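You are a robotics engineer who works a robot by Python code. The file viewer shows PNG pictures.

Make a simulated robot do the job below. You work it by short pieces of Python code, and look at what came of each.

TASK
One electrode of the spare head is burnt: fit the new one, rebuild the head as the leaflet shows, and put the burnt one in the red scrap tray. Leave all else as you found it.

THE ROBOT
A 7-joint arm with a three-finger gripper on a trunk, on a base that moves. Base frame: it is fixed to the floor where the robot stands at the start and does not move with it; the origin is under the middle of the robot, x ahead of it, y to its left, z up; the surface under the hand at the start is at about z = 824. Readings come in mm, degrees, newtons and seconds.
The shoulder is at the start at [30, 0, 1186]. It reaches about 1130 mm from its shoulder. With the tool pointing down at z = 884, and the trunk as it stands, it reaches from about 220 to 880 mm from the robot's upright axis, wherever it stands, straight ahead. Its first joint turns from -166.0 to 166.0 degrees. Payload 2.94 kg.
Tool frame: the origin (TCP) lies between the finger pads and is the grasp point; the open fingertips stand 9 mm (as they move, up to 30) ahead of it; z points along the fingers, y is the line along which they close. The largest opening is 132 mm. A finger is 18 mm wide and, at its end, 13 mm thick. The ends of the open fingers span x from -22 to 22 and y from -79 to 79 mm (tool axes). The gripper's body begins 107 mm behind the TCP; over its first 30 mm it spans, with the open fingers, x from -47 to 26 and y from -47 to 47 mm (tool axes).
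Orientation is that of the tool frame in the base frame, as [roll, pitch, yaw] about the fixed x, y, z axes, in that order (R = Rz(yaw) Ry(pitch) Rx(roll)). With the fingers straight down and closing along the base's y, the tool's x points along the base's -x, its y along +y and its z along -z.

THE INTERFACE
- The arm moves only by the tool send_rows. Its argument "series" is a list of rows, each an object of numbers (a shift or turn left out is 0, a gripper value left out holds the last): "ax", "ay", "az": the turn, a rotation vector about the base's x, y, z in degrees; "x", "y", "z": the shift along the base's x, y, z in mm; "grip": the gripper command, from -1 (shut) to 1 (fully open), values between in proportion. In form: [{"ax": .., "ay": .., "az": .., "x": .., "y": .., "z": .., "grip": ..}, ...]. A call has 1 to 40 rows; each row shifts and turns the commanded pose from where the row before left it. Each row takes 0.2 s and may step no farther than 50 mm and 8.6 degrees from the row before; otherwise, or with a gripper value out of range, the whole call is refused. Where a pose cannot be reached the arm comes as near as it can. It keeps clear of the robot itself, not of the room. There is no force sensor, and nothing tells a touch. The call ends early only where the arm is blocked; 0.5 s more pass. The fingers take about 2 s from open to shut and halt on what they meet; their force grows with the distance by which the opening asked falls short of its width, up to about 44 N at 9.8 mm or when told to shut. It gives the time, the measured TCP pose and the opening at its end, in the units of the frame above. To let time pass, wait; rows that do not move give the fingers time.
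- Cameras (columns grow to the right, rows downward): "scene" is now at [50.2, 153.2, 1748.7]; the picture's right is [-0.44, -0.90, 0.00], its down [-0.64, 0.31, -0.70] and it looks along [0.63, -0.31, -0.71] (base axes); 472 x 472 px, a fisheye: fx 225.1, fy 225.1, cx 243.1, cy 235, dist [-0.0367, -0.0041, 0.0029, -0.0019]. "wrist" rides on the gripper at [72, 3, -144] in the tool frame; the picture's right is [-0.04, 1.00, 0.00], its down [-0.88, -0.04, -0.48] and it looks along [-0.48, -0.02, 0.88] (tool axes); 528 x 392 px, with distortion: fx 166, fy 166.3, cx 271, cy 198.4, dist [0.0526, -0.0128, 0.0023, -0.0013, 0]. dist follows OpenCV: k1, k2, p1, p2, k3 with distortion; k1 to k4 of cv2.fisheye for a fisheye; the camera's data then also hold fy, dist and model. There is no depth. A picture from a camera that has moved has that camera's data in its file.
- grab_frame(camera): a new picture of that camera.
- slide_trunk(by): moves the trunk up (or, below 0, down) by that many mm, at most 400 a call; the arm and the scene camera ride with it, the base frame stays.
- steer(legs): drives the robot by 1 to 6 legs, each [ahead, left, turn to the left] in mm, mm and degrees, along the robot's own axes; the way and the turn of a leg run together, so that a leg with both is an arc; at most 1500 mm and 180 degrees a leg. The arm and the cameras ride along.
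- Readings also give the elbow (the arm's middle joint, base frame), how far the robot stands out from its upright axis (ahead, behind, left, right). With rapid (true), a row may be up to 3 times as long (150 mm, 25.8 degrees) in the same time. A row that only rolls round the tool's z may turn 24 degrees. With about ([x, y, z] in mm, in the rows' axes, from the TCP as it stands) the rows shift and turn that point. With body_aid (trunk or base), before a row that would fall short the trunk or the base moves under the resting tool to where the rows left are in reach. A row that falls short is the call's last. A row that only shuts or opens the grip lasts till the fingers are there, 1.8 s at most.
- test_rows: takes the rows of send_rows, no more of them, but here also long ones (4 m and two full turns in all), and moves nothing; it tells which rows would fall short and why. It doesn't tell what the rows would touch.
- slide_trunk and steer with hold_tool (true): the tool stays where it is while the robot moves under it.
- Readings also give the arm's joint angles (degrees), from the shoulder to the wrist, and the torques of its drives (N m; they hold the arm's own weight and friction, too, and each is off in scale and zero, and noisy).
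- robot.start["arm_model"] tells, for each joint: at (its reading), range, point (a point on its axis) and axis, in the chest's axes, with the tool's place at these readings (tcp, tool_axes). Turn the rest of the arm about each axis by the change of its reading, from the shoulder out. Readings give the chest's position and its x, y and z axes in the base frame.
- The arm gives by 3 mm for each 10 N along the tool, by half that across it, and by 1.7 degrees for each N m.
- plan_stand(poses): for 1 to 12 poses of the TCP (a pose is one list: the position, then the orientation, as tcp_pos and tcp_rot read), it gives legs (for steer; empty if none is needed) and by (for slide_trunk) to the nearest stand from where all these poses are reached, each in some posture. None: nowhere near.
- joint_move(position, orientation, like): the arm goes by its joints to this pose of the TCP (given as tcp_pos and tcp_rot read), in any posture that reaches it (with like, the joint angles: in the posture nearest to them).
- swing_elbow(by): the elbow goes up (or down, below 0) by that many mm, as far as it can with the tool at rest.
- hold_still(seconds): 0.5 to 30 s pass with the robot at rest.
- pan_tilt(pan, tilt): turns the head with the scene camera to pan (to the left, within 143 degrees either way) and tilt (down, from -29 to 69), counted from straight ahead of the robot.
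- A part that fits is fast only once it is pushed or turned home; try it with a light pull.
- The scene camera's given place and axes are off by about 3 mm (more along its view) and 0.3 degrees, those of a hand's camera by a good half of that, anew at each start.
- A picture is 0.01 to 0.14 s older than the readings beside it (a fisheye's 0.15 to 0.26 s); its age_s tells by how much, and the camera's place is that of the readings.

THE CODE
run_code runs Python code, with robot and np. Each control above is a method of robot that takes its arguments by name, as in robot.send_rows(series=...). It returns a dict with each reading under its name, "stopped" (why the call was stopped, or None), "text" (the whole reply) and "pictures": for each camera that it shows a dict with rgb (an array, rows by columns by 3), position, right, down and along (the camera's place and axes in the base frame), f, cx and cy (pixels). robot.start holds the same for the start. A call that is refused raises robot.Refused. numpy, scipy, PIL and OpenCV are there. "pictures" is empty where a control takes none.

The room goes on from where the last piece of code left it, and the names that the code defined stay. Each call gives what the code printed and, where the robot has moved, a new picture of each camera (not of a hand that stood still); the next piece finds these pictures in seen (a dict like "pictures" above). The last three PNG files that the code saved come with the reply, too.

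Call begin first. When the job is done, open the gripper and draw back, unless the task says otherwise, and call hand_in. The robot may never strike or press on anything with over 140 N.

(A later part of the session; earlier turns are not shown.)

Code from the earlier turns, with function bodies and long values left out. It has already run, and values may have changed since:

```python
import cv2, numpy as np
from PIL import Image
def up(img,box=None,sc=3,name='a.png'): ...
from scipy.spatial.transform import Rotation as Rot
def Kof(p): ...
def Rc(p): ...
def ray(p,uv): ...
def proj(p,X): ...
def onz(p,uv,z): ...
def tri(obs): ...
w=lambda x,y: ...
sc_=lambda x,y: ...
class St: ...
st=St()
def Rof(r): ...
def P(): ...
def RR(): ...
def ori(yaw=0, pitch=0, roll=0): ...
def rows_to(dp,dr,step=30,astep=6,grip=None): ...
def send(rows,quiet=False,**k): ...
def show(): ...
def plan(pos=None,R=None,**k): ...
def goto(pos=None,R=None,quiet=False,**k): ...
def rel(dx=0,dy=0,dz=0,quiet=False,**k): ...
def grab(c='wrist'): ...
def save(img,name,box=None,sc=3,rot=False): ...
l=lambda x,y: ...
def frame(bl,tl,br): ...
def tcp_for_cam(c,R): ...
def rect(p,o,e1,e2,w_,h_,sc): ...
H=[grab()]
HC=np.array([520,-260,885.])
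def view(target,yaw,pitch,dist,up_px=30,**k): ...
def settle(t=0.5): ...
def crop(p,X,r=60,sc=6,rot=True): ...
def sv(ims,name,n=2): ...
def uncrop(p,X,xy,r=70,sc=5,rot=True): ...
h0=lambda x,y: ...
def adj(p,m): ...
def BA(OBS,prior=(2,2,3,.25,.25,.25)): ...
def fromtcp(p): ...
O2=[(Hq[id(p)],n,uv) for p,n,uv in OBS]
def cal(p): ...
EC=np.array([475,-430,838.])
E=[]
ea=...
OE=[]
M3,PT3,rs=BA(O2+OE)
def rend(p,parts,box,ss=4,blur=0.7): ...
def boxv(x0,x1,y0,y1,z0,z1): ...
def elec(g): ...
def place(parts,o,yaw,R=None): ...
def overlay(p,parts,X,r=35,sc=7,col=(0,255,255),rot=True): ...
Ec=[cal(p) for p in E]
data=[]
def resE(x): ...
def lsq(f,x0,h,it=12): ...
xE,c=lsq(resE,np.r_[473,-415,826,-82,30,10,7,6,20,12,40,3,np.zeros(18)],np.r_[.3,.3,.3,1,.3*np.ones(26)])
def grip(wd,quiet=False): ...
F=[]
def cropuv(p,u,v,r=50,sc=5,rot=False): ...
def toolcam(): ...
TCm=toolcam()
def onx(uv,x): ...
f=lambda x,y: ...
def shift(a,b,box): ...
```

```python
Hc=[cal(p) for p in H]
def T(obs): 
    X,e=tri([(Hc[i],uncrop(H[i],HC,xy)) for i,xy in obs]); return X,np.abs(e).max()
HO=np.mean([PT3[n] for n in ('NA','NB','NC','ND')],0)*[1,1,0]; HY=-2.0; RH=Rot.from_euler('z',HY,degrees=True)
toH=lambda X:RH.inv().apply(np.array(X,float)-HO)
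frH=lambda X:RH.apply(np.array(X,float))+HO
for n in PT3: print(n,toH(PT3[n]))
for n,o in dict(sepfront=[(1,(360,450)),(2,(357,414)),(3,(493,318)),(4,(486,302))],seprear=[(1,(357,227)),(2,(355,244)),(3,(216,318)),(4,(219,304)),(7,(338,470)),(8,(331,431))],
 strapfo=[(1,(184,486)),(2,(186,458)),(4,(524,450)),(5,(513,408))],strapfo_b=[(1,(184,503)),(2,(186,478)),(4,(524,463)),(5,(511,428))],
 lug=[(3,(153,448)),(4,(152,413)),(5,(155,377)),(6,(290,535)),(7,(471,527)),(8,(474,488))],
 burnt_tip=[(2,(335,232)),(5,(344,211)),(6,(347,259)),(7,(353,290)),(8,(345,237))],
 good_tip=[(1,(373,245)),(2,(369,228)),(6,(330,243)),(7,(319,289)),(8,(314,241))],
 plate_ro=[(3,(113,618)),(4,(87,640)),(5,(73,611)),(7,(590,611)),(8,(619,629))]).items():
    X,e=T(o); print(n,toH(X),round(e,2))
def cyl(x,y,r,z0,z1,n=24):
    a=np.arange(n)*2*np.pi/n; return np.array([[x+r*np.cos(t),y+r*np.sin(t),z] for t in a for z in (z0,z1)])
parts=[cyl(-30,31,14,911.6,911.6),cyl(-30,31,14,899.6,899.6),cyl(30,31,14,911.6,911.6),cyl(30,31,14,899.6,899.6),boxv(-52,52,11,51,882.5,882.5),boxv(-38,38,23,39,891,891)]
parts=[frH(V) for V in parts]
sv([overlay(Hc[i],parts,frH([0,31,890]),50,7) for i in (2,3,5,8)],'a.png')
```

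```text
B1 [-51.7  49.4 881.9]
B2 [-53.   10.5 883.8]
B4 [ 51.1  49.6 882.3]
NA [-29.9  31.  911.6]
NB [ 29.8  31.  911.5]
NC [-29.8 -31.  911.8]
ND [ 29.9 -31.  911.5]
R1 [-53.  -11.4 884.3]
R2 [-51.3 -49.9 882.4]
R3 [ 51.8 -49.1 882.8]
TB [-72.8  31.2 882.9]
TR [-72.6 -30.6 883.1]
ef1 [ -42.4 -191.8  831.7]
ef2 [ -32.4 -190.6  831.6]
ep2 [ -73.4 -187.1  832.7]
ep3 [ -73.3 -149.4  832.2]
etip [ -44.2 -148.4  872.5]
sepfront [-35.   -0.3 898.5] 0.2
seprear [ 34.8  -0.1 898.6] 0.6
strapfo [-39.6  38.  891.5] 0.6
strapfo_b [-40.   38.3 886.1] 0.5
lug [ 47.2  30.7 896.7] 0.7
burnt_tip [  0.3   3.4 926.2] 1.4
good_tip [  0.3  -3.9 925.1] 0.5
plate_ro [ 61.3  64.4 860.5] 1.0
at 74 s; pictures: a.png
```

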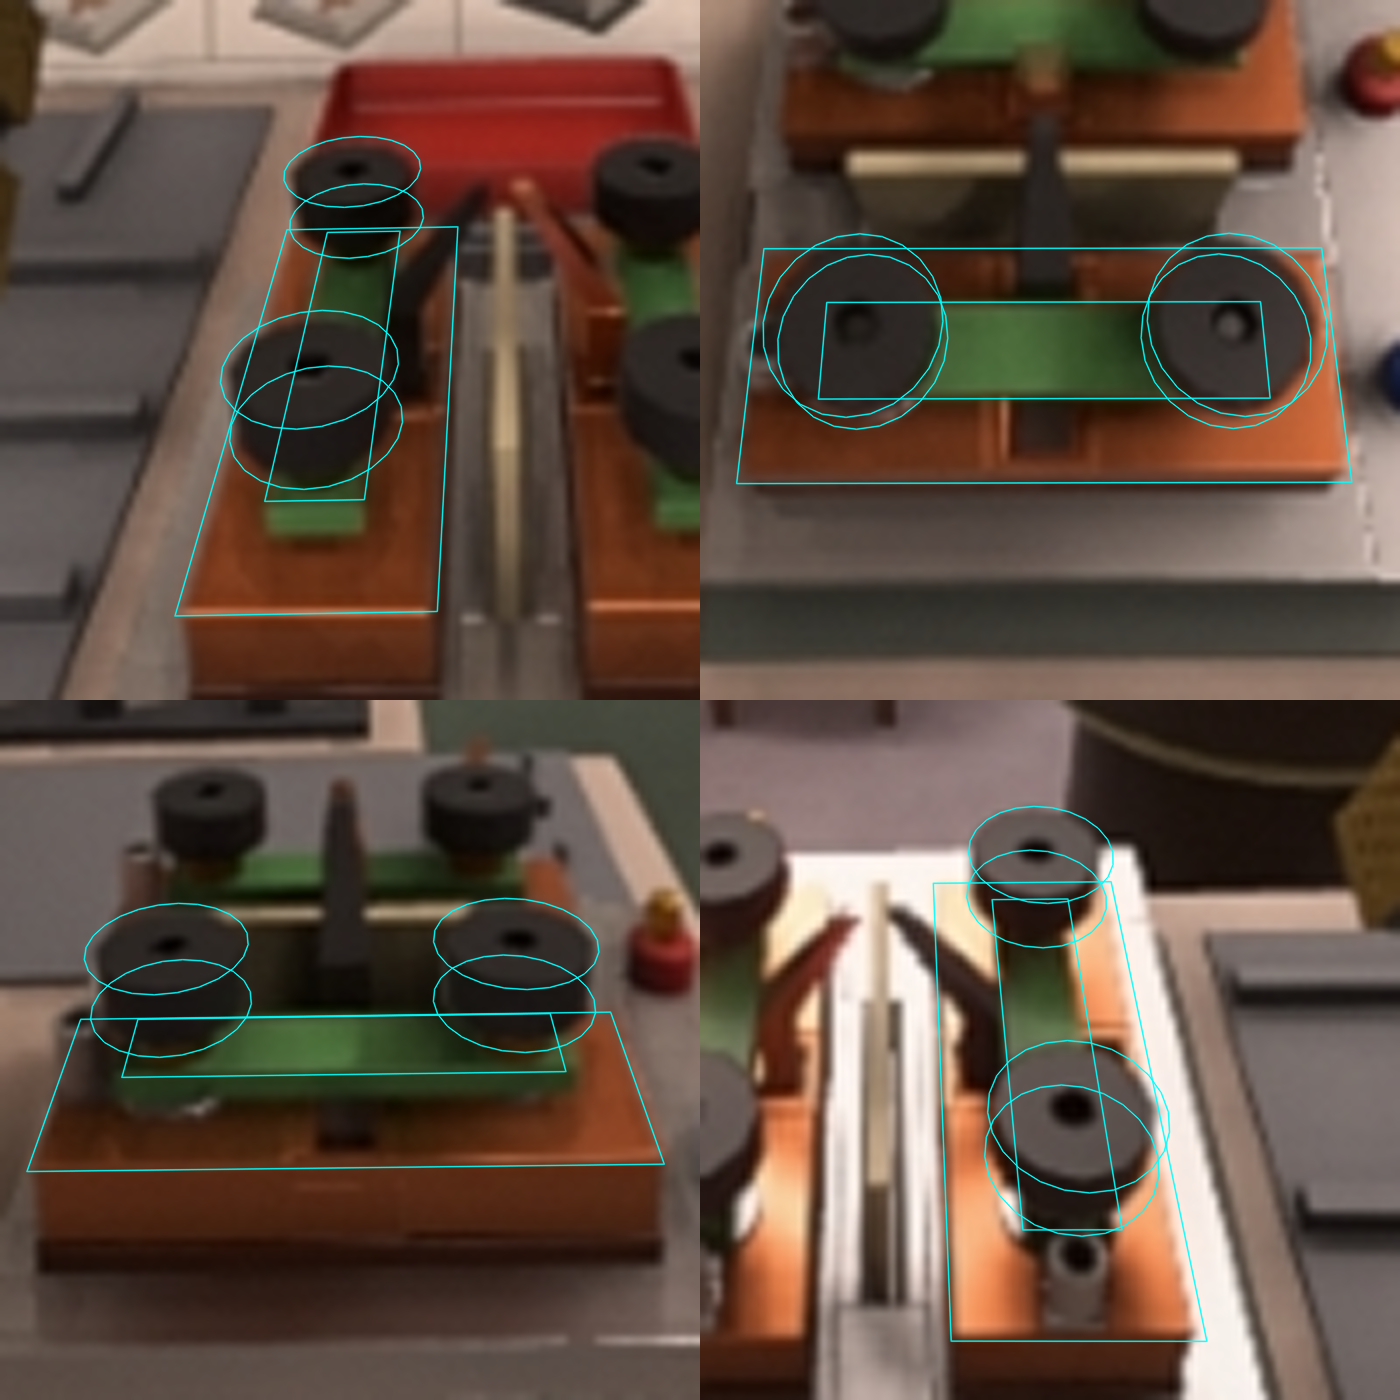

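```python
ex=RH.apply([1,0,0]);ey=RH.apply([0,1,0])
def topv(p,z,x0=-120,x1=260,y0=-260,y1=260,sc=2.5):
    im=rect(p,frH([x1,y1,z]),-ey,-ex,y1-y0,x1-x0,sc).copy()
    for x in range(int(np.ceil(x0/50))*50,x1,50):
        cv2.line(im,(0,int((x1-x)*sc)),(12,int((x1-x)*sc)),(0,255,255),1); cv2.putText(im,str(x),(14,int((x1-x)*sc)+4),0,.45,(0,255,255),1)
        for y in range(int(np.ceil(y0/50))*50,y1,50): cv2.drawMarker(im,(int((y1-y)*sc),int((x1-x)*sc)),(0,255,255),0,6,1)
    for y in range(int(np.ceil(y0/50))*50,y1,50): cv2.putText(im,str(y),(int((y1-y)*sc)-10,14),0,.45,(0,255,255),1)
    return im
goto([570,-130,960],ori(HY,0),grip=1); settle(); Gm=[grab()]
goto([500,-130,930],ori(HY,15)); settle(); Gm.append(grab())
Image.fromarray(topv(Hc[0],826)).save('a.png'); Image.fromarray(topv(cal(Gm[0]),826)).save('b.png');Image.fromarray(topv(cal(Gm[1]),826)).save('c.png')
```

```text
t 77.1 pos [569.3, -131.1, 962.5] rot [-179.7, -0.1, 178.0] w 132.1 q [13.6, 30.4, 4.3, 109.7, -0.3, 35.3, -11.3] tq [-0.33, -25.05, -16.9, -9.45, -0.04, 0.03, -0.01]
t 79.3 pos [498.7, -128.2, 930.0] rot [180.0, 14.9, 177.8] w 132.1 q [17.6, 16.8, 19.4, 123.0, 32.5, 7.4, -47.2] tq [-0.97, -19.24, -15.18, -7.62, -0.15, -0.47, 0.09]
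at 80 s; pictures: scene, wrist, a.png, b.png, c.png
```

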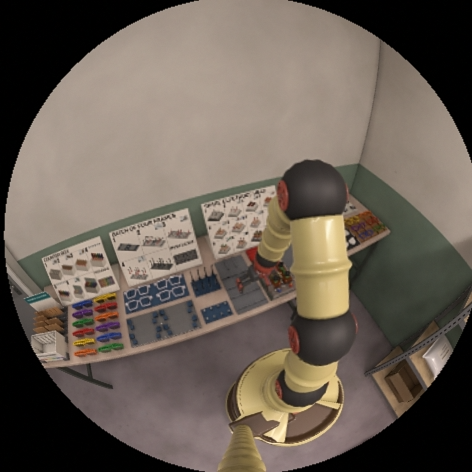

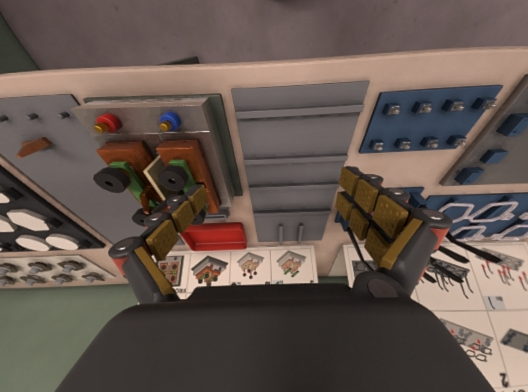

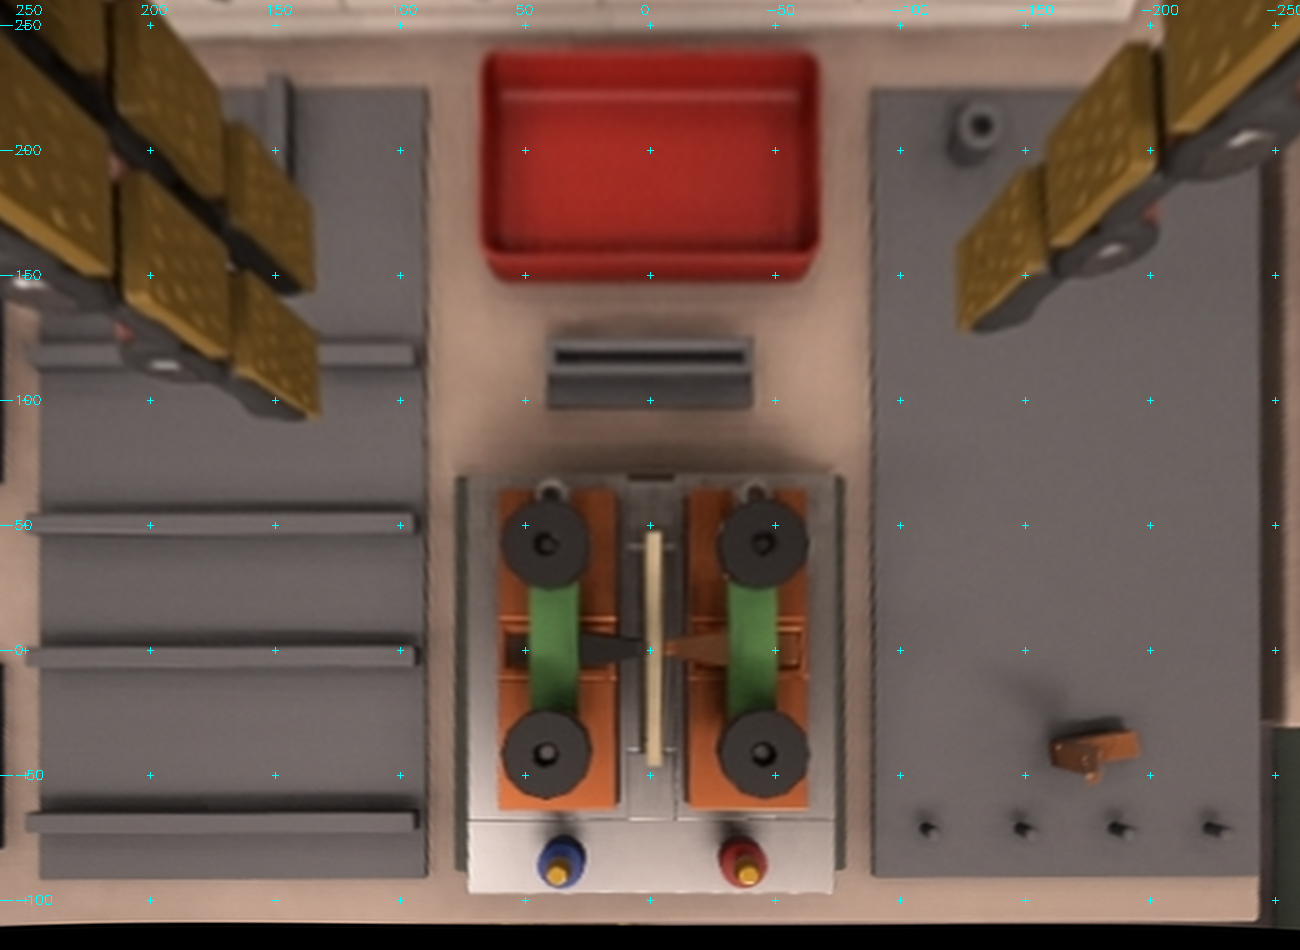

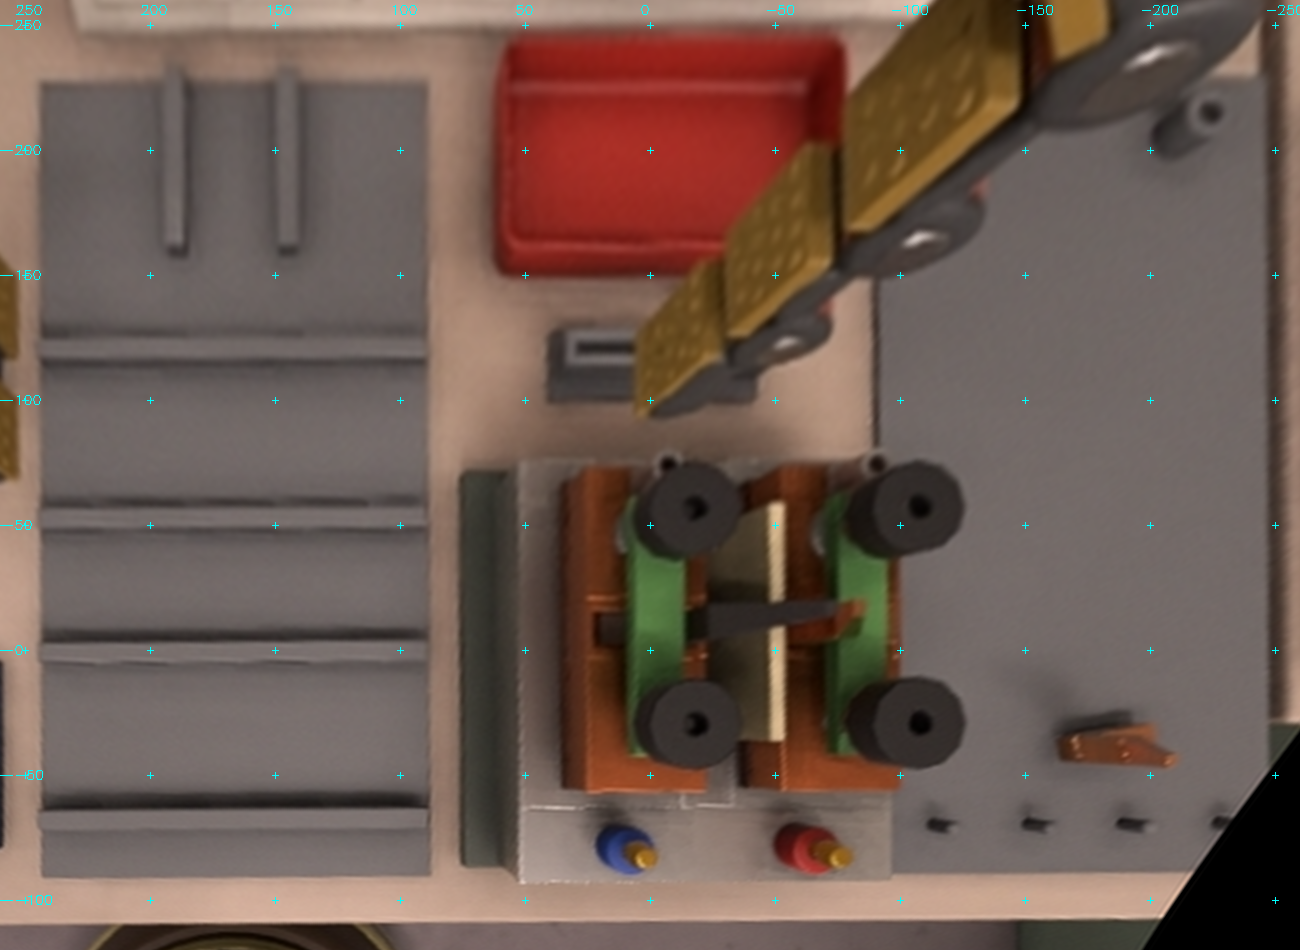

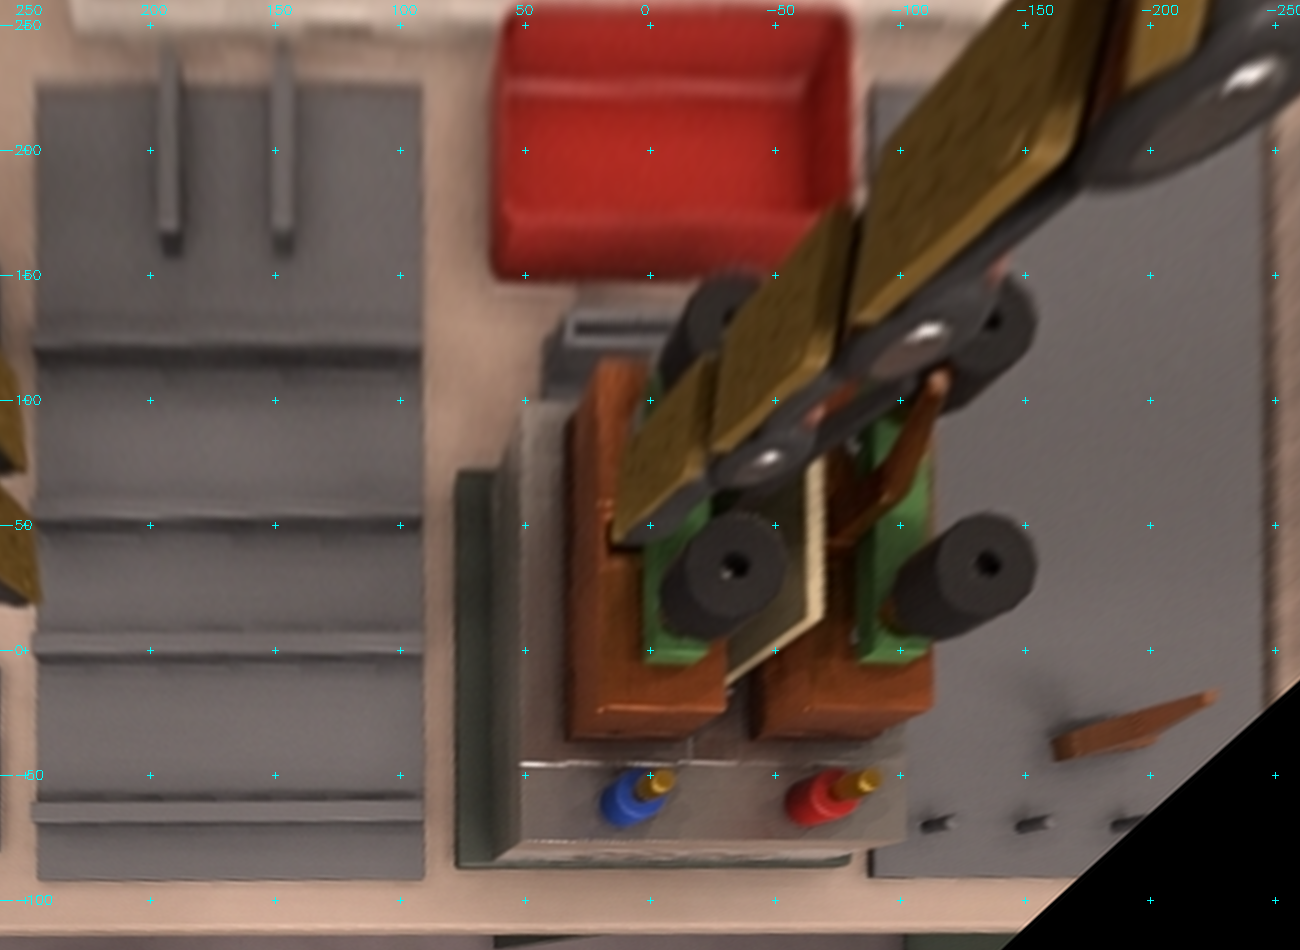

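```python
Rw=ori(HY,0)
goto(frH([-30,110,985]),Rw,quiet=True); grip(42,quiet=True)
goto(frH([-30,31,965]),Rw); settle(); A0=grab()
# ---- depth model and photometric localisation ----
SB=[(-90,225,89,243,824,826),(-90,225,-243,-89,824,826),(-88,70,-77,77,824,828),(-86,61,-64.5,64.5,824,860.5),(-51.5,51.5,12,50,860,882.5),(-51.5,51.5,-50,-12,860,882.5),
 (-35,35,-1.7,1.7,860,898.5),(-40,40,-39,-23,882,891.5),(149,227,-63,63,824,842),(98,122,-41,41,824,828),(104,116,-38,38,824,842)]+[(x-4,x+4,89,243,826,832) for x in (-68,-2,50,116)]+[(158,222,y-4,y+4,826,832) for y in (145,189)]
SC=[(-30,-31,13,899.6,911.6),(30,-31,13,899.6,911.6),(-73,31,9,860,872),(-73,-31,9,860,872),(-73,31,4,860,883),(-73,-31,4,860,883),(47,-31,5,882,896.7),(47,31,5,882,896.7)]+[(-73,y,3,826,833) for y in(-111,-149,-187,-225)]
def depthmap(p):
    uu,vv=np.meshgrid(np.arange(528),np.arange(392))
    if not hasattr(st,'dirs'):
        q=dict(p); q['right'],q['down'],q['along']=np.eye(3); st.dirs=ray(q,np.c_[uu.ravel(),vv.ravel()])
    d=RH.inv().apply(st.dirs@Rc(p)); o=toH(p['position'])
    with np.errstate(all='ignore'):
        t=np.where(d[:,2]<-.05,(824-o[2])/d[:,2],1e5)
        for b in SB:
            lo=(np.array(b[0::2])-o)/d; hi=(np.array(b[1::2])-o)/d
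            t0=np.minimum(lo,hi).max(1); t1=np.maximum(lo,hi).min(1); t=np.where((t0<t1)&(t0>0)&(t0<t),t0,t)
        for x,y,r,z0,z1 in SC:
            a=(d[:,:2]**2).sum(1); oc=o[:2]-[x,y]; b=d[:,:2]@oc; D=b*b-a*(oc@oc-r*r); s0=(-b-np.sqrt(D))/a; s1=(-b+np.sqrt(D))/a
            t0=np.maximum(s0,(z1-o[2])/d[:,2]); t1=np.minimum(s1,(z0-o[2])/d[:,2]); t=np.where((D>0)&(t0<t1)&(t0>0)&(t0<t),t0,t)
    t=t.reshape(392,528).astype(np.float32); te=cv2.erode(t,np.ones((5,5))); t=np.where(t-te>9,te,t)
    return o+d.reshape(392,528,3)*t[...,None]
def gmask(p):
    m=np.ones((392,528),np.uint8); h=int(p.get('w',42)*.5)
    cv2.fillPoly(m,[np.array([(252-h,150),(292+h,150),(335+h*1.8,215),(400+h,262),(528,300),(528,392),(0,392),(0,330),(170-h,275),(222-h*1.8,215)],np.int32)],0)
    m[:4]=0;m[:,:4]=0;m[:,-4:]=0
    return m
MOV=[boxv(-45,45,15,47,882,914),boxv(-8,8,0,48,880,928),boxv(-52,-28,-196,-144,826,875)]
def feat(p):
    g=np.log(p['rgb'].astype(np.float32)+25); 
    f=cv2.GaussianBlur(g,(0,0),0.9)-cv2.GaussianBlur(g,(0,0),2.5)
    n=np.sqrt(cv2.GaussianBlur((f*f).sum(2),(0,0),3))+0.03
    return f/n[...,None]
def hullmask(p,Vs,pad=4):
    m=np.zeros((392,528),np.uint8)
    for V in Vs: cv2.fillConvexPoly(m,cv2.convexHull(np.round(proj(p,V)).astype(np.int32)),1)
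    return cv2.dilate(m,np.ones((2*pad+1,2*pad+1)))
def mkref(p):
    X=depthmap(p); m=gmask(p)>0
    m&=(X[...,0]>-100)&(X[...,0]<235)&(np.abs(X[...,1])<247)
    m&=hullmask(p,[frH(V) for V in MOV])==0
    f=feat(p); g=sum(cv2.Sobel(f[...,c],cv2.CV_32F,1,0)**2+cv2.Sobel(f[...,c],cv2.CV_32F,0,1)**2 for c in range(3))
    m&=g>2.0
    return dict(X=frH(X[m]),f=f[m],p=p)
from scipy.ndimage import map_coordinates
def moved(p,x):
    q=dict(p); dR=Rot.from_rotvec(np.radians(x[3:6])); q['tcp']=p['tcp']+x[:3]; q['R']=dR*p['R']; return cal(q)
def samp(f,uv): return np.stack([map_coordinates(f[...,c],[uv[:,1],uv[:,0]],order=1,mode='nearest') for c in range(f.shape[2])],1)
def locate(p,refs,verbose=True,sr=0.1):
    p=cal(p); f=feat(p); m=(gmask(p)>0)&(hullmask(p,[frH(V) for V in MOV])==0)
    X=np.concatenate([r['X'] for r in refs]); f0=np.concatenate([r['f'] for r in refs])
    uv=proj(p,X); k=(uv[:,0]>0)&(uv[:,0]<527)&(uv[:,1]>0)&(uv[:,1]<391)&((X-p['position'])@p['along']>50); X=X[k];f0=f0[k];uv=uv[k]
    k=m[np.round(uv[:,1]).astype(int),np.round(uv[:,0]).astype(int)]; X=X[k];f0=f0[k]
    gx=np.gradient(f,axis=1);gy=np.gradient(f,axis=0); x=np.zeros(6); pr=np.array([1,1,1,sr,sr,sr])
    Ju=np.stack([(proj(moved(p,np.eye(6)[i]*.1),X)-proj(p,X))/.1 for i in range(6)],2)
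    for it in range(40):
        uv=proj(moved(p,x),X); r=samp(f,uv)-f0
        J=samp(gx,uv)[...,None]*Ju[:,None,0]+samp(gy,uv)[...,None]*Ju[:,None,1]
        wt=1/(1+(r*r).sum(1)/0.12); J=J.reshape(-1,6); ww=np.repeat(wt,3)*(1500/len(X))
        A=J.T@(J*ww[:,None])+np.diag(1/pr**2); d=-np.linalg.solve(A,J.T@(r.ravel()*ww)+x/pr**2); x+=d*1.3
        if np.abs(d).max()<0.003: break
    q=moved(p,x); q['fit']=wt.mean()
    if verbose: print('loc',np.round(toH(q['tcp']),2).tolist(),'rot',np.round(np.degrees((q['R']*Rw.inv()).as_rotvec()),2).tolist(),'corr',np.round(x,2).tolist(),'n',len(X),'fit',round(wt.mean(),2))
    return q
def grab(c='wrist'):
    r=robot.grab_frame(camera=c); p=r['pictures'][c]; p['tcp']=P(); p['R']=RR(); p['w']=st.r['grip_width']; return p
A0['w']=42; H[0]['w']=132; Hc[0]['w']=132
REF0=mkref(Hc[0]); A0l=locate(A0,[REF0])
nutp=lambda x,y,z=911.6:[frH(cyl(x,y,13,z,z)),frH(cyl(x,y,3.5,z,z))]
ov=nutp(-30,31)+nutp(30,31)+nutp(-30,-31)+nutp(30,-31)
sv([overlay(q,ov,frH([0,0,900]),60,6) for q in (cal(A0),A0l)],'a.png')
```

```text
t 84.9 pos [488.7, -231.4, 965.9] rot [180.0, 0.2, 178.0] w 42.1 q [27.0, 27.3, 2.9, 117.4, 0.3, 32.0, -25.1] tq [-1.01, -22.02, -15.39, -9.58, -0.21, -0.14, 0.05]
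loc [-31.39, 29.67, 964.76] rot [-0.14, -0.15, 0.03] corr [-1.28, 0.55, -0.64, -0.03, 0.04, 0.03] n 11359 fit 0.55
at 85 s; pictures: scene, wrist, a.png
```

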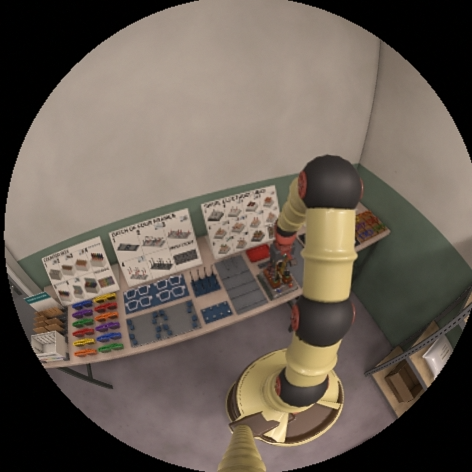

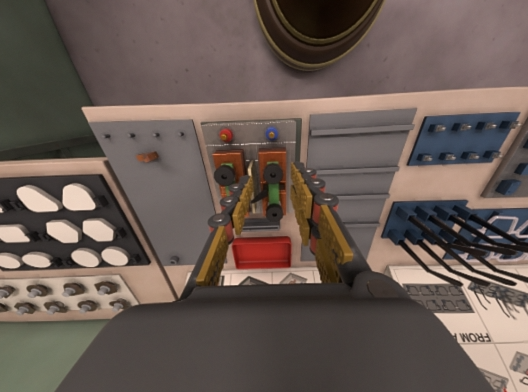

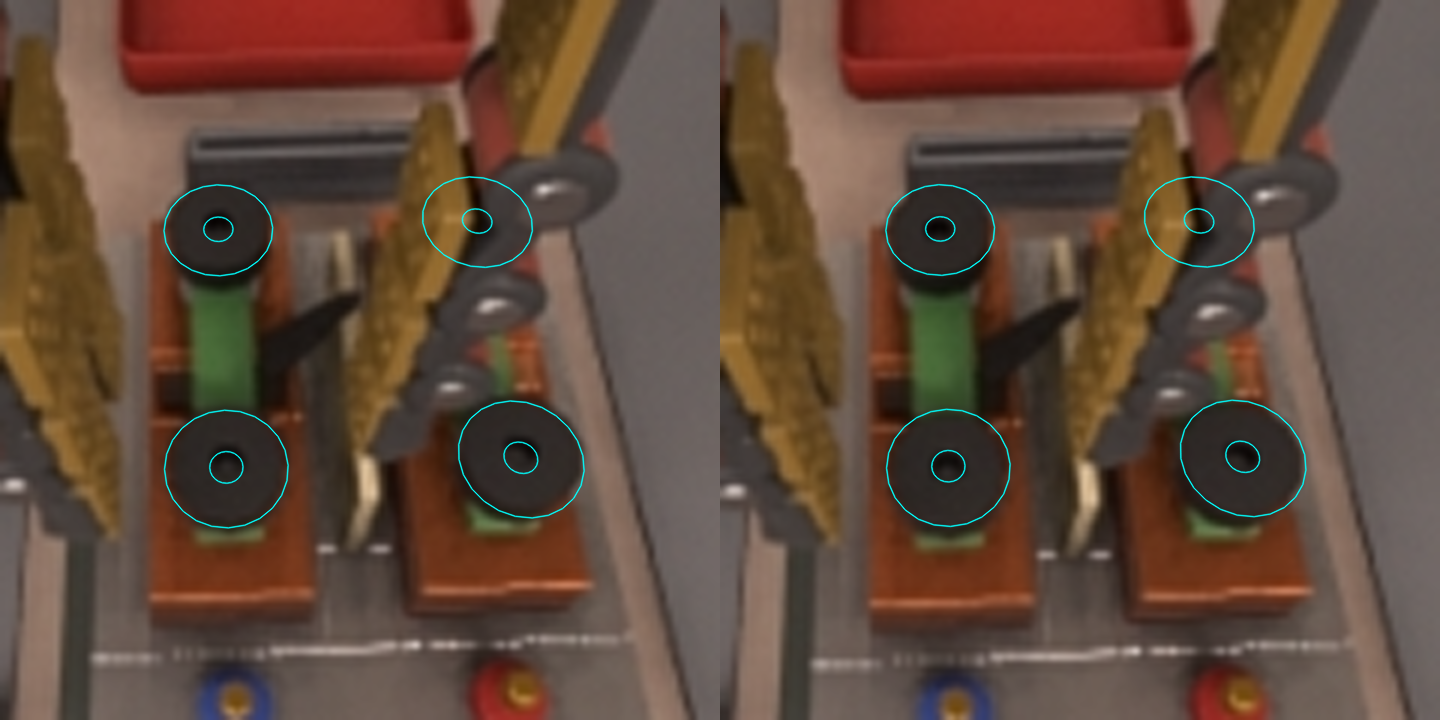

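```python
def outline(p,V,step=1.0):
    uv=proj(p,V); h=cv2.convexHull(uv.astype(np.float32),returnPoints=False).ravel(); Q=uv[h]; c=Q.mean(0); out=[]
    for i in range(len(h)):
        a,b=h[i],h[(i+1)%len(h)]; L=np.linalg.norm(uv[b]-uv[a]); n=max(1,int(round(L/step)))
        if L<.2: continue
        t=(uv[b]-uv[a])/L; nn=np.array([t[1],-t[0]]); nn*=np.sign(nn@((uv[a]+uv[b])/2-c))
        for k in range(n): out.append((V[a]+(V[b]-V[a])*(k+.5)/n,nn))
    return np.array([o[0] for o in out]),np.array([o[1] for o in out])
def edgefit(p,V,img,sign=1,rng=2.5,thr=3,keep=None):
    # shift in x,y (base) and growth in px of a convex outline; img rises outward if sign=1
    sh=np.zeros(3); gr=0
    for it in range(4):
        X,N=outline(p,V+sh); uv=proj(p,X)
        if keep is not None: k=keep(uv,N); X,N,uv=X[k],N[k],uv[k]
        ts=np.arange(-rng-.5,rng+.51,.1); pr=uv[:,None]+ts[None,:,None]*N[:,None]
        v=map_coordinates(img,[pr[...,1],pr[...,0]],order=3); g=sign*(v[:,10:]-v[:,:-10]); j=g.argmax(1); d=ts[5:-5][j]; ok=(g.max(1)>thr)&(j>0)&(j<g.shape[1]-1)
        J=np.c_[[((proj(p,X+np.eye(3)[i]*.1)-uv)/.1*N).sum(1) for i in (0,1)]+[np.ones(len(X))]].T
        wt=ok*1.; 
        for k in range(6):
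            x=np.linalg.solve(J.T@(J*wt[:,None])+np.diag([.01,.01,3]),J.T@(wt*d)); wt=ok/(1+((d-J@x)/.35)**2)
        sh[:2]+=x[:2]; gr=x[2]
    return sh,gr,wt.mean()
def lum(p): return p['rgb'].astype(float).max(2)
def nutfit(p,c,z=911.6,**k):
    c=np.array([c[0],c[1],0.]); sh,gr,q=edgefit(p,cyl(0,0,12.8,z-12,z,36)+c,lum(p),**k); return c+sh+[0,0,z],gr,q
p=cal(A0)
for n in ((-30,31),(30,31),(-30,-31)):
    X,gr,q=nutfit(p,frH([*n,0])); print(np.round(toH(X),2).tolist(),round(gr,2),round(q,2))
X,gr,q=nutfit(p,frH([-30,31,0])); 
goto([X[0],X[1],946],Rw,step=10); settle(); A1=grab(); p=cal(A1)
X,gr,q=nutfit(p,frH([-30,31,0])); print('nut-tcp',X-P(),gr,q)
sv([overlay(p,[cyl(X[0],X[1],12.8,899.6,911.6)],X,45,9)],'a.png',1)
```

```text
[-28.05, 30.81, 911.6] -0.13 0.69
[32.35, 30.76, 911.6] -0.19 0.73
[-27.76, -31.82, 911.6] -0.17 0.62
t 86.3 pos [491.1, -229.6, 945.4] rot [-179.9, 0.1, 178.0] w 42.1 q [26.6, 29.0, 3.9, 116.9, 0.1, 29.9, -24.6] tq [-1.15, -23.92, -15.74, -8.49, -0.1, -0.11, 0.08]
nut-tcp [ -0.6  -0.6 -32.9] -0.06280953044641666 0.6399762198171854
at 87 s; pictures: scene, wrist, a.png
```

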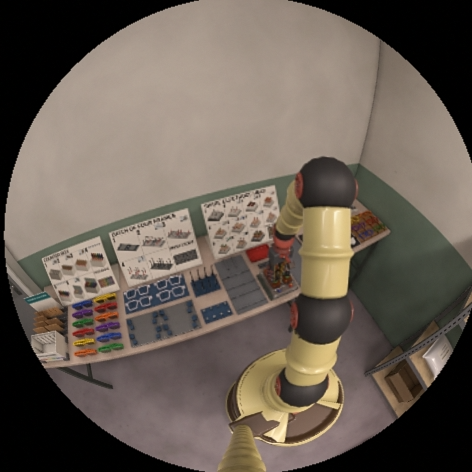

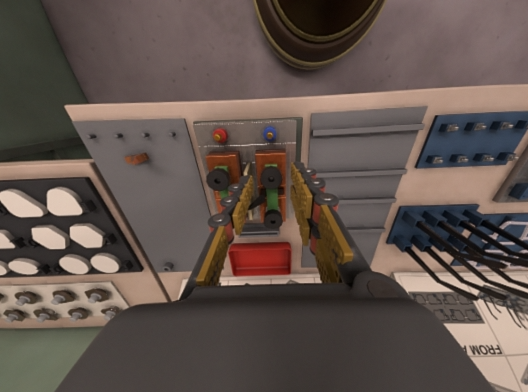

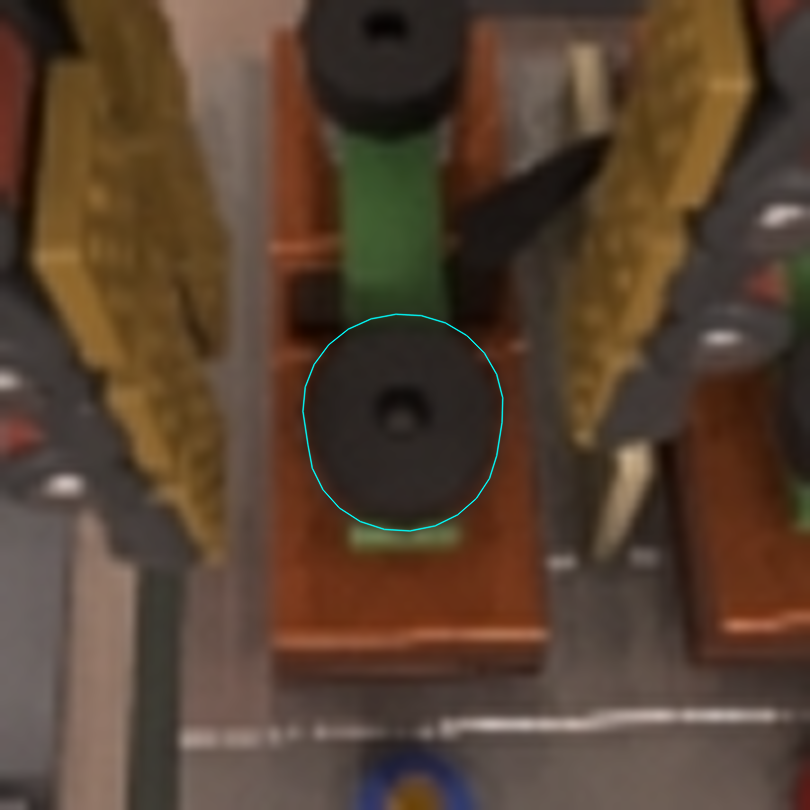

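```python
def look(t=0.5):
    settle(t); return grab()
rel(-0.8,-0.5,928.8-945.0,step=5); A2=look(); X,gr,q=nutfit(cal(A2),frH([-30,31,0])); print('nut-tcp',X-P(),gr,q)
grip(21); A3=look(); show()
rel(0,0,3,step=1); A4=look(); show()
r3=mkref(cal(A3)); print(toH(A3['tcp'])); l2=locate(A2,[r3]); l4=locate(A4,[r3])
sv([cropuv(p,271,185,36,7,True) for p in (A2,A3,A4)],'a.png',3)
print(shift(A3,A4,(262,180,282,203)))
```

```text
t 88.0 pos [488.2, -229.4, 929.1] rot [180.0, 0.1, 178.0] w 42.1 q [26.7, 30.2, 4.8, 116.6, 0.2, 27.9, -24.8] tq [-1.01, -23.72, -16.06, -8.14, -0.21, -0.14, 0.01]
nut-tcp [  1.   -0.8 -17.6] 0.06262729462255558 0.5903847073612983
t 90.0 pos [489.3, -232.6, 928.2] rot [-179.9, 0.1, 178.0] w 24.5 q [26.7, 30.4, 4.8, 116.5, -0.1, 27.9, -24.4] tq [-3.62, -23.9, -15.96, -7.85, 0.4, 0.28, 0.07]
t 90.5 pos [489.3, -232.6, 928.2] rot [-179.9, 0.1, 178.0] w 24.5 q [26.6, 30.4, 4.8, 116.5, -0.2, 28.0, -24.4] tq [-3.79, -23.89, -15.66, -7.94, 0.45, 0.22, 0.07]
t 91.2 pos [489.3, -232.6, 928.2] rot [-179.9, 0.1, 178.0] w 24.5 q [26.7, 30.2, 4.8, 116.6, -0.1, 27.9, -24.5] tq [-2.17, -27.35, -17.55, -8.41, 0.3, 0.73, -0.04]
t 91.7 pos [489.2, -232.6, 928.3] rot [-179.8, 0.0, 177.9] w 24.5 q [26.7, 30.1, 4.9, 116.7, -0.1, 27.7, -24.6] tq [-2.21, -27.25, -17.55, -7.83, 0.25, 0.87, -0.02]
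[-29.7  28.4 928.2]
loc [-30.03, 29.8, 929.16] rot [-0.07, -0.13, 0.01] corr [0.69, -1.66, -0.04, 0.03, -0.04, 0.01] n 9683 fit 0.9
loc [-29.59, 28.45, 928.31] rot [-0.16, -0.07, 0.0] corr [0.18, 0.07, 0.01, 0.03, -0.08, 0.1] n 10753 fit 0.95
[-0. -0.]
at 92 s; pictures: scene, wrist, a.png
```

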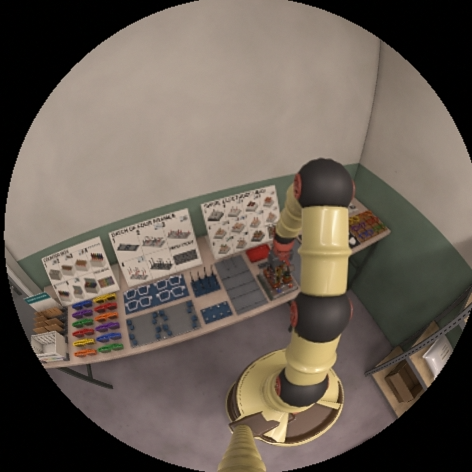

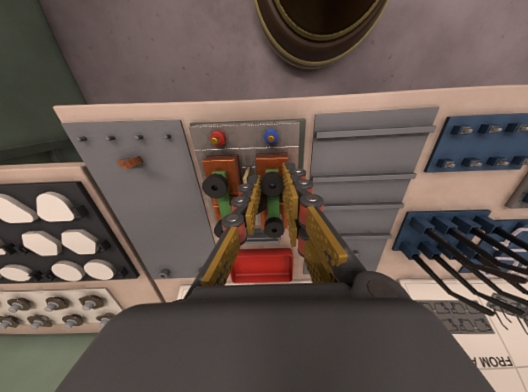

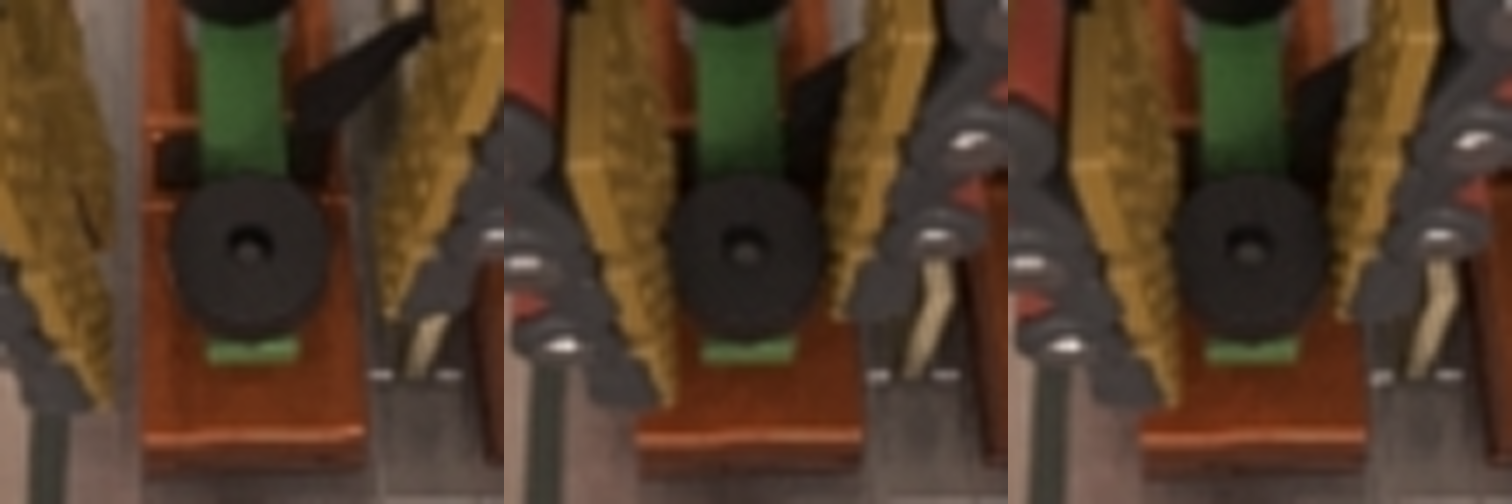

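```python
rel(0,1.0,-3,step=3); settle(); show()
T=[grab()]
for k in range(4):
    send([dict(az=2.5),dict(az=2.5)]); T.append(look()); 
sv([cropuv(p,271,185,36,7,True) for p in T],'a.png',3)
```

```text
t 92.3 pos [489.2, -232.5, 928.4] rot [-179.8, 0.1, 177.9] w 24.5 q [26.6, 30.2, 4.9, 116.7, -0.2, 27.7, -24.3] tq [-4.39, -23.56, -15.07, -7.34, 0.58, 0.71, 0.07]
t 92.8 pos [489.2, -232.5, 928.3] rot [-179.8, 0.1, 178.1] w 24.5 q [26.6, 30.2, 4.9, 116.6, -0.3, 27.8, -24.3] tq [-4.72, -23.2, -15.41, -7.36, 0.7, 0.57, 0.07]
t 93.7 pos [489.3, -232.5, 928.4] rot [-179.9, -0.1, -177.1] w 24.5 q [26.5, 30.3, 4.9, 116.3, -0.5, 28.3, -29.0] tq [-4.63, -23.8, -15.58, -7.02, 0.86, 0.22, -0.06]
t 94.8 pos [489.6, -232.3, 928.5] rot [-179.7, -0.1, -172.2] w 24.5 q [26.5, 30.2, 5.1, 116.3, -0.6, 28.0, -33.7] tq [-3.93, -23.73, -14.71, -6.39, 0.67, 0.84, -0.05]
t 96.3 pos [489.6, -232.1, 928.6] rot [-179.8, 0.2, -167.0] w 24.5 q [26.6, 30.0, 5.3, 116.4, 0.0, 27.8, -39.6] tq [-4.12, -22.89, -14.12, -6.17, 0.56, 1.0, 0.13]
t 97.7 pos [490.3, -229.8, 928.6] rot [-179.9, -0.1, -161.8] w 24.0 q [26.5, 30.1, 5.3, 116.1, -0.4, 28.2, -44.3] tq [-2.92, -22.46, -14.52, -6.41, 0.5, 0.68, -0.02]
at 98 s; pictures: scene, wrist, a.png
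```

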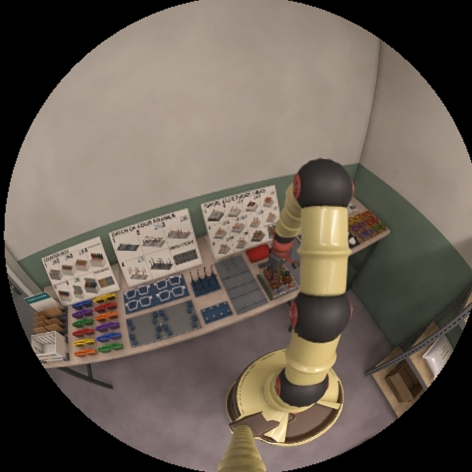

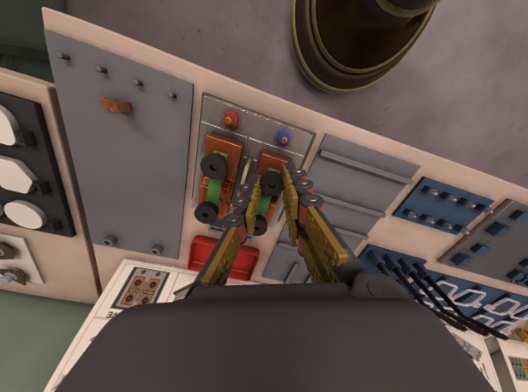

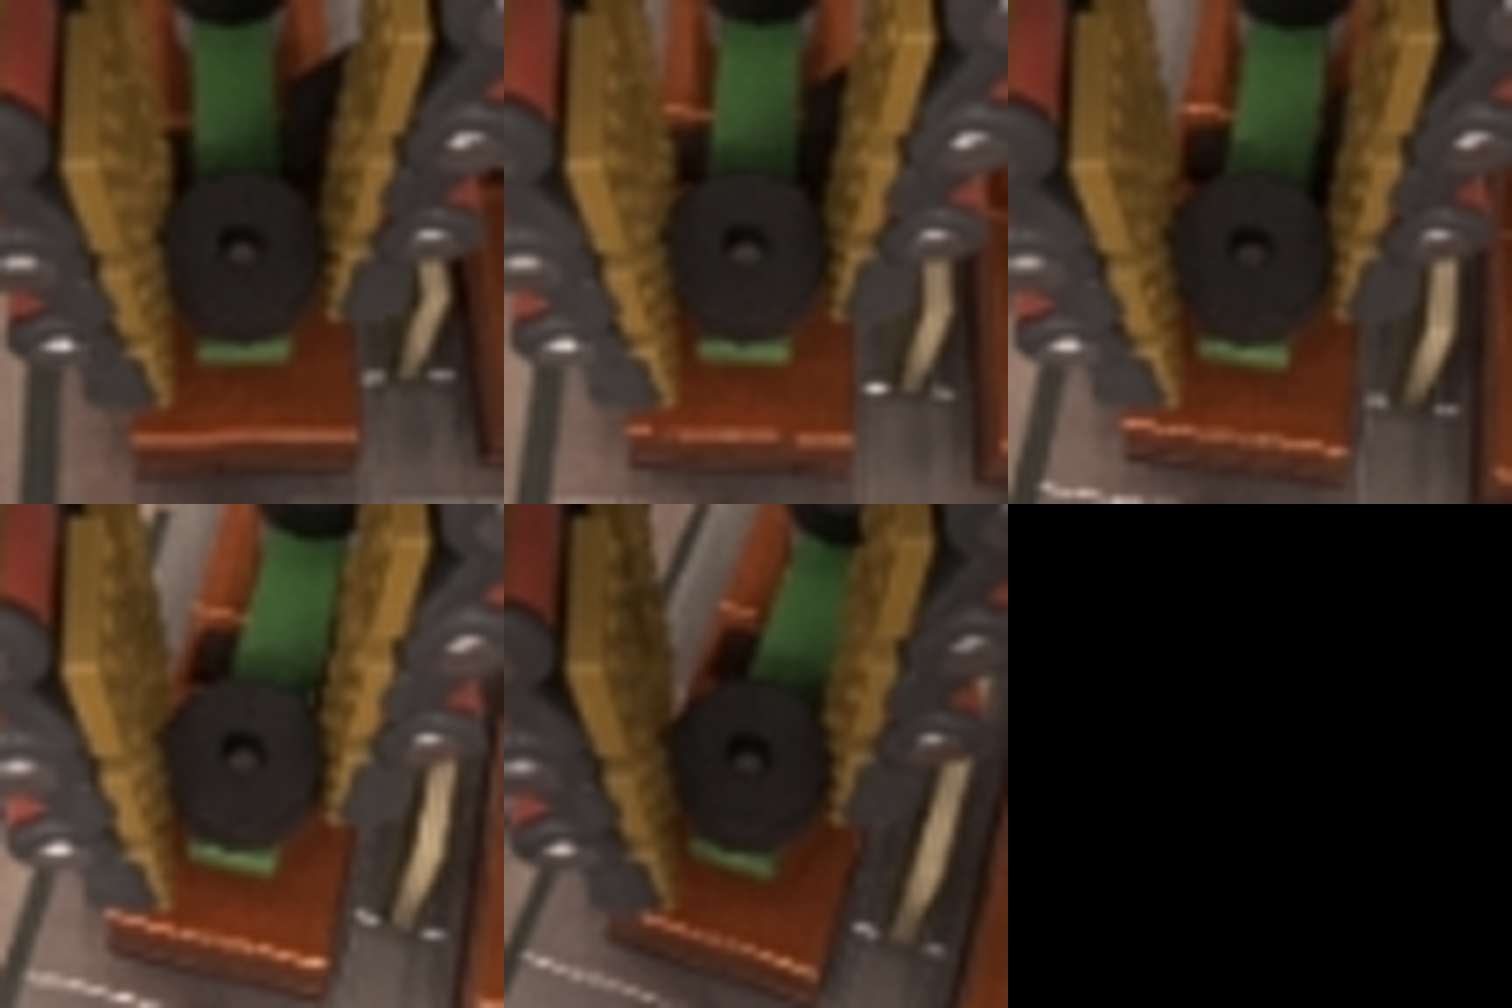

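```python
rel(0,-2.0,0,step=3); T0=look(); show()
r3=mkref(cal(A3))
for p in T+[T0]: locate(p,[r3])
rel(0,0,3,step=1); T1=look(); show(); r0=mkref(cal(T0)); print(toH(T0['tcp'])); locate(T1,[r0])
def stack(n=6):
    ps=[]
    for i in range(n):
        settle(0.5); ps.append(grab())
    p=dict(ps[-1]); p['rgb']=np.round(np.mean([q['rgb'] for q in ps],0)).astype(np.uint8); return p
def gam(im,g=0.5): return (255*(im/255.)**g).astype(np.uint8)
sv([gam(cropuv(p,273,185,20,12,True)) for p in (A3,T[2],T[3],T[4],T0,T1)],'a.png',3)
```

```text
t 98.5 pos [490.4, -229.9, 928.6] rot [-179.9, -0.2, -161.7] w 24.0 q [26.6, 30.2, 5.3, 116.0, -0.2, 28.3, -44.6] tq [-0.2, -22.74, -15.04, -7.57, -0.21, 0.45, -0.01]
t 99.0 pos [490.4, -229.9, 928.6] rot [180.0, -0.1, -161.7] w 24.0 q [26.7, 30.2, 5.3, 115.9, 0.0, 28.4, -44.9] tq [0.37, -22.36, -14.17, -6.58, -0.23, 0.67, 0.0]
loc [-29.7, 28.45, 928.33] rot [-0.21, -0.13, 0.06] corr [0.07, -0.03, 0.03, -0.01, -0.04, -0.04] n 10744 fit 0.94
loc [-29.5, 28.52, 928.41] rot [-0.11, 0.34, 5.07] corr [0.17, 0.04, 0.01, -0.0, -0.06, 0.07] n 10326 fit 0.84
loc [-29.27, 28.87, 928.45] rot [-0.26, 0.06, 9.93] corr [0.12, 0.18, -0.05, 0.05, -0.02, 0.03] n 9986 fit 0.81
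loc [-29.28, 29.16, 928.54] rot [-0.13, -0.23, 15.21] corr [0.11, 0.27, -0.06, 0.05, -0.01, 0.11] n 9553 fit 0.77
loc [-28.91, 29.6, 928.68] rot [-0.1, 0.08, 20.29] corr [-0.2, -1.61, 0.08, 0.01, 0.0, -0.01] n 9182 fit 0.72
loc [-28.89, 29.56, 928.62] rot [0.03, 0.1, 20.32] corr [-0.28, -1.55, 0.02, 0.04, 0.01, 0.02] n 9182 fit 0.72
t 99.9 pos [490.3, -230.0, 928.6] rot [179.8, -0.1, -161.7] w 24.0 q [26.8, 30.0, 5.4, 116.1, 0.3, 28.4, -45.3] tq [0.67, -26.72, -16.68, -7.25, -0.36, 1.28, 0.04]
t 100.4 pos [490.3, -230.0, 928.7] rot [179.8, 0.0, -161.7] w 24.0 q [26.8, 29.9, 5.4, 116.2, 0.4, 28.3, -45.5] tq [0.44, -26.63, -16.68, -7.03, -0.41, 1.3, 0.0]
[-28.7  31.1 928.6]
loc [-28.69, 31.08, 928.71] rot [0.15, -0.01, 20.33] corr [0.07, 0.06, 0.01, -0.04, -0.04, 0.03] n 12161 fit 0.92
at 100 s; pictures: scene, wrist, a.png
```

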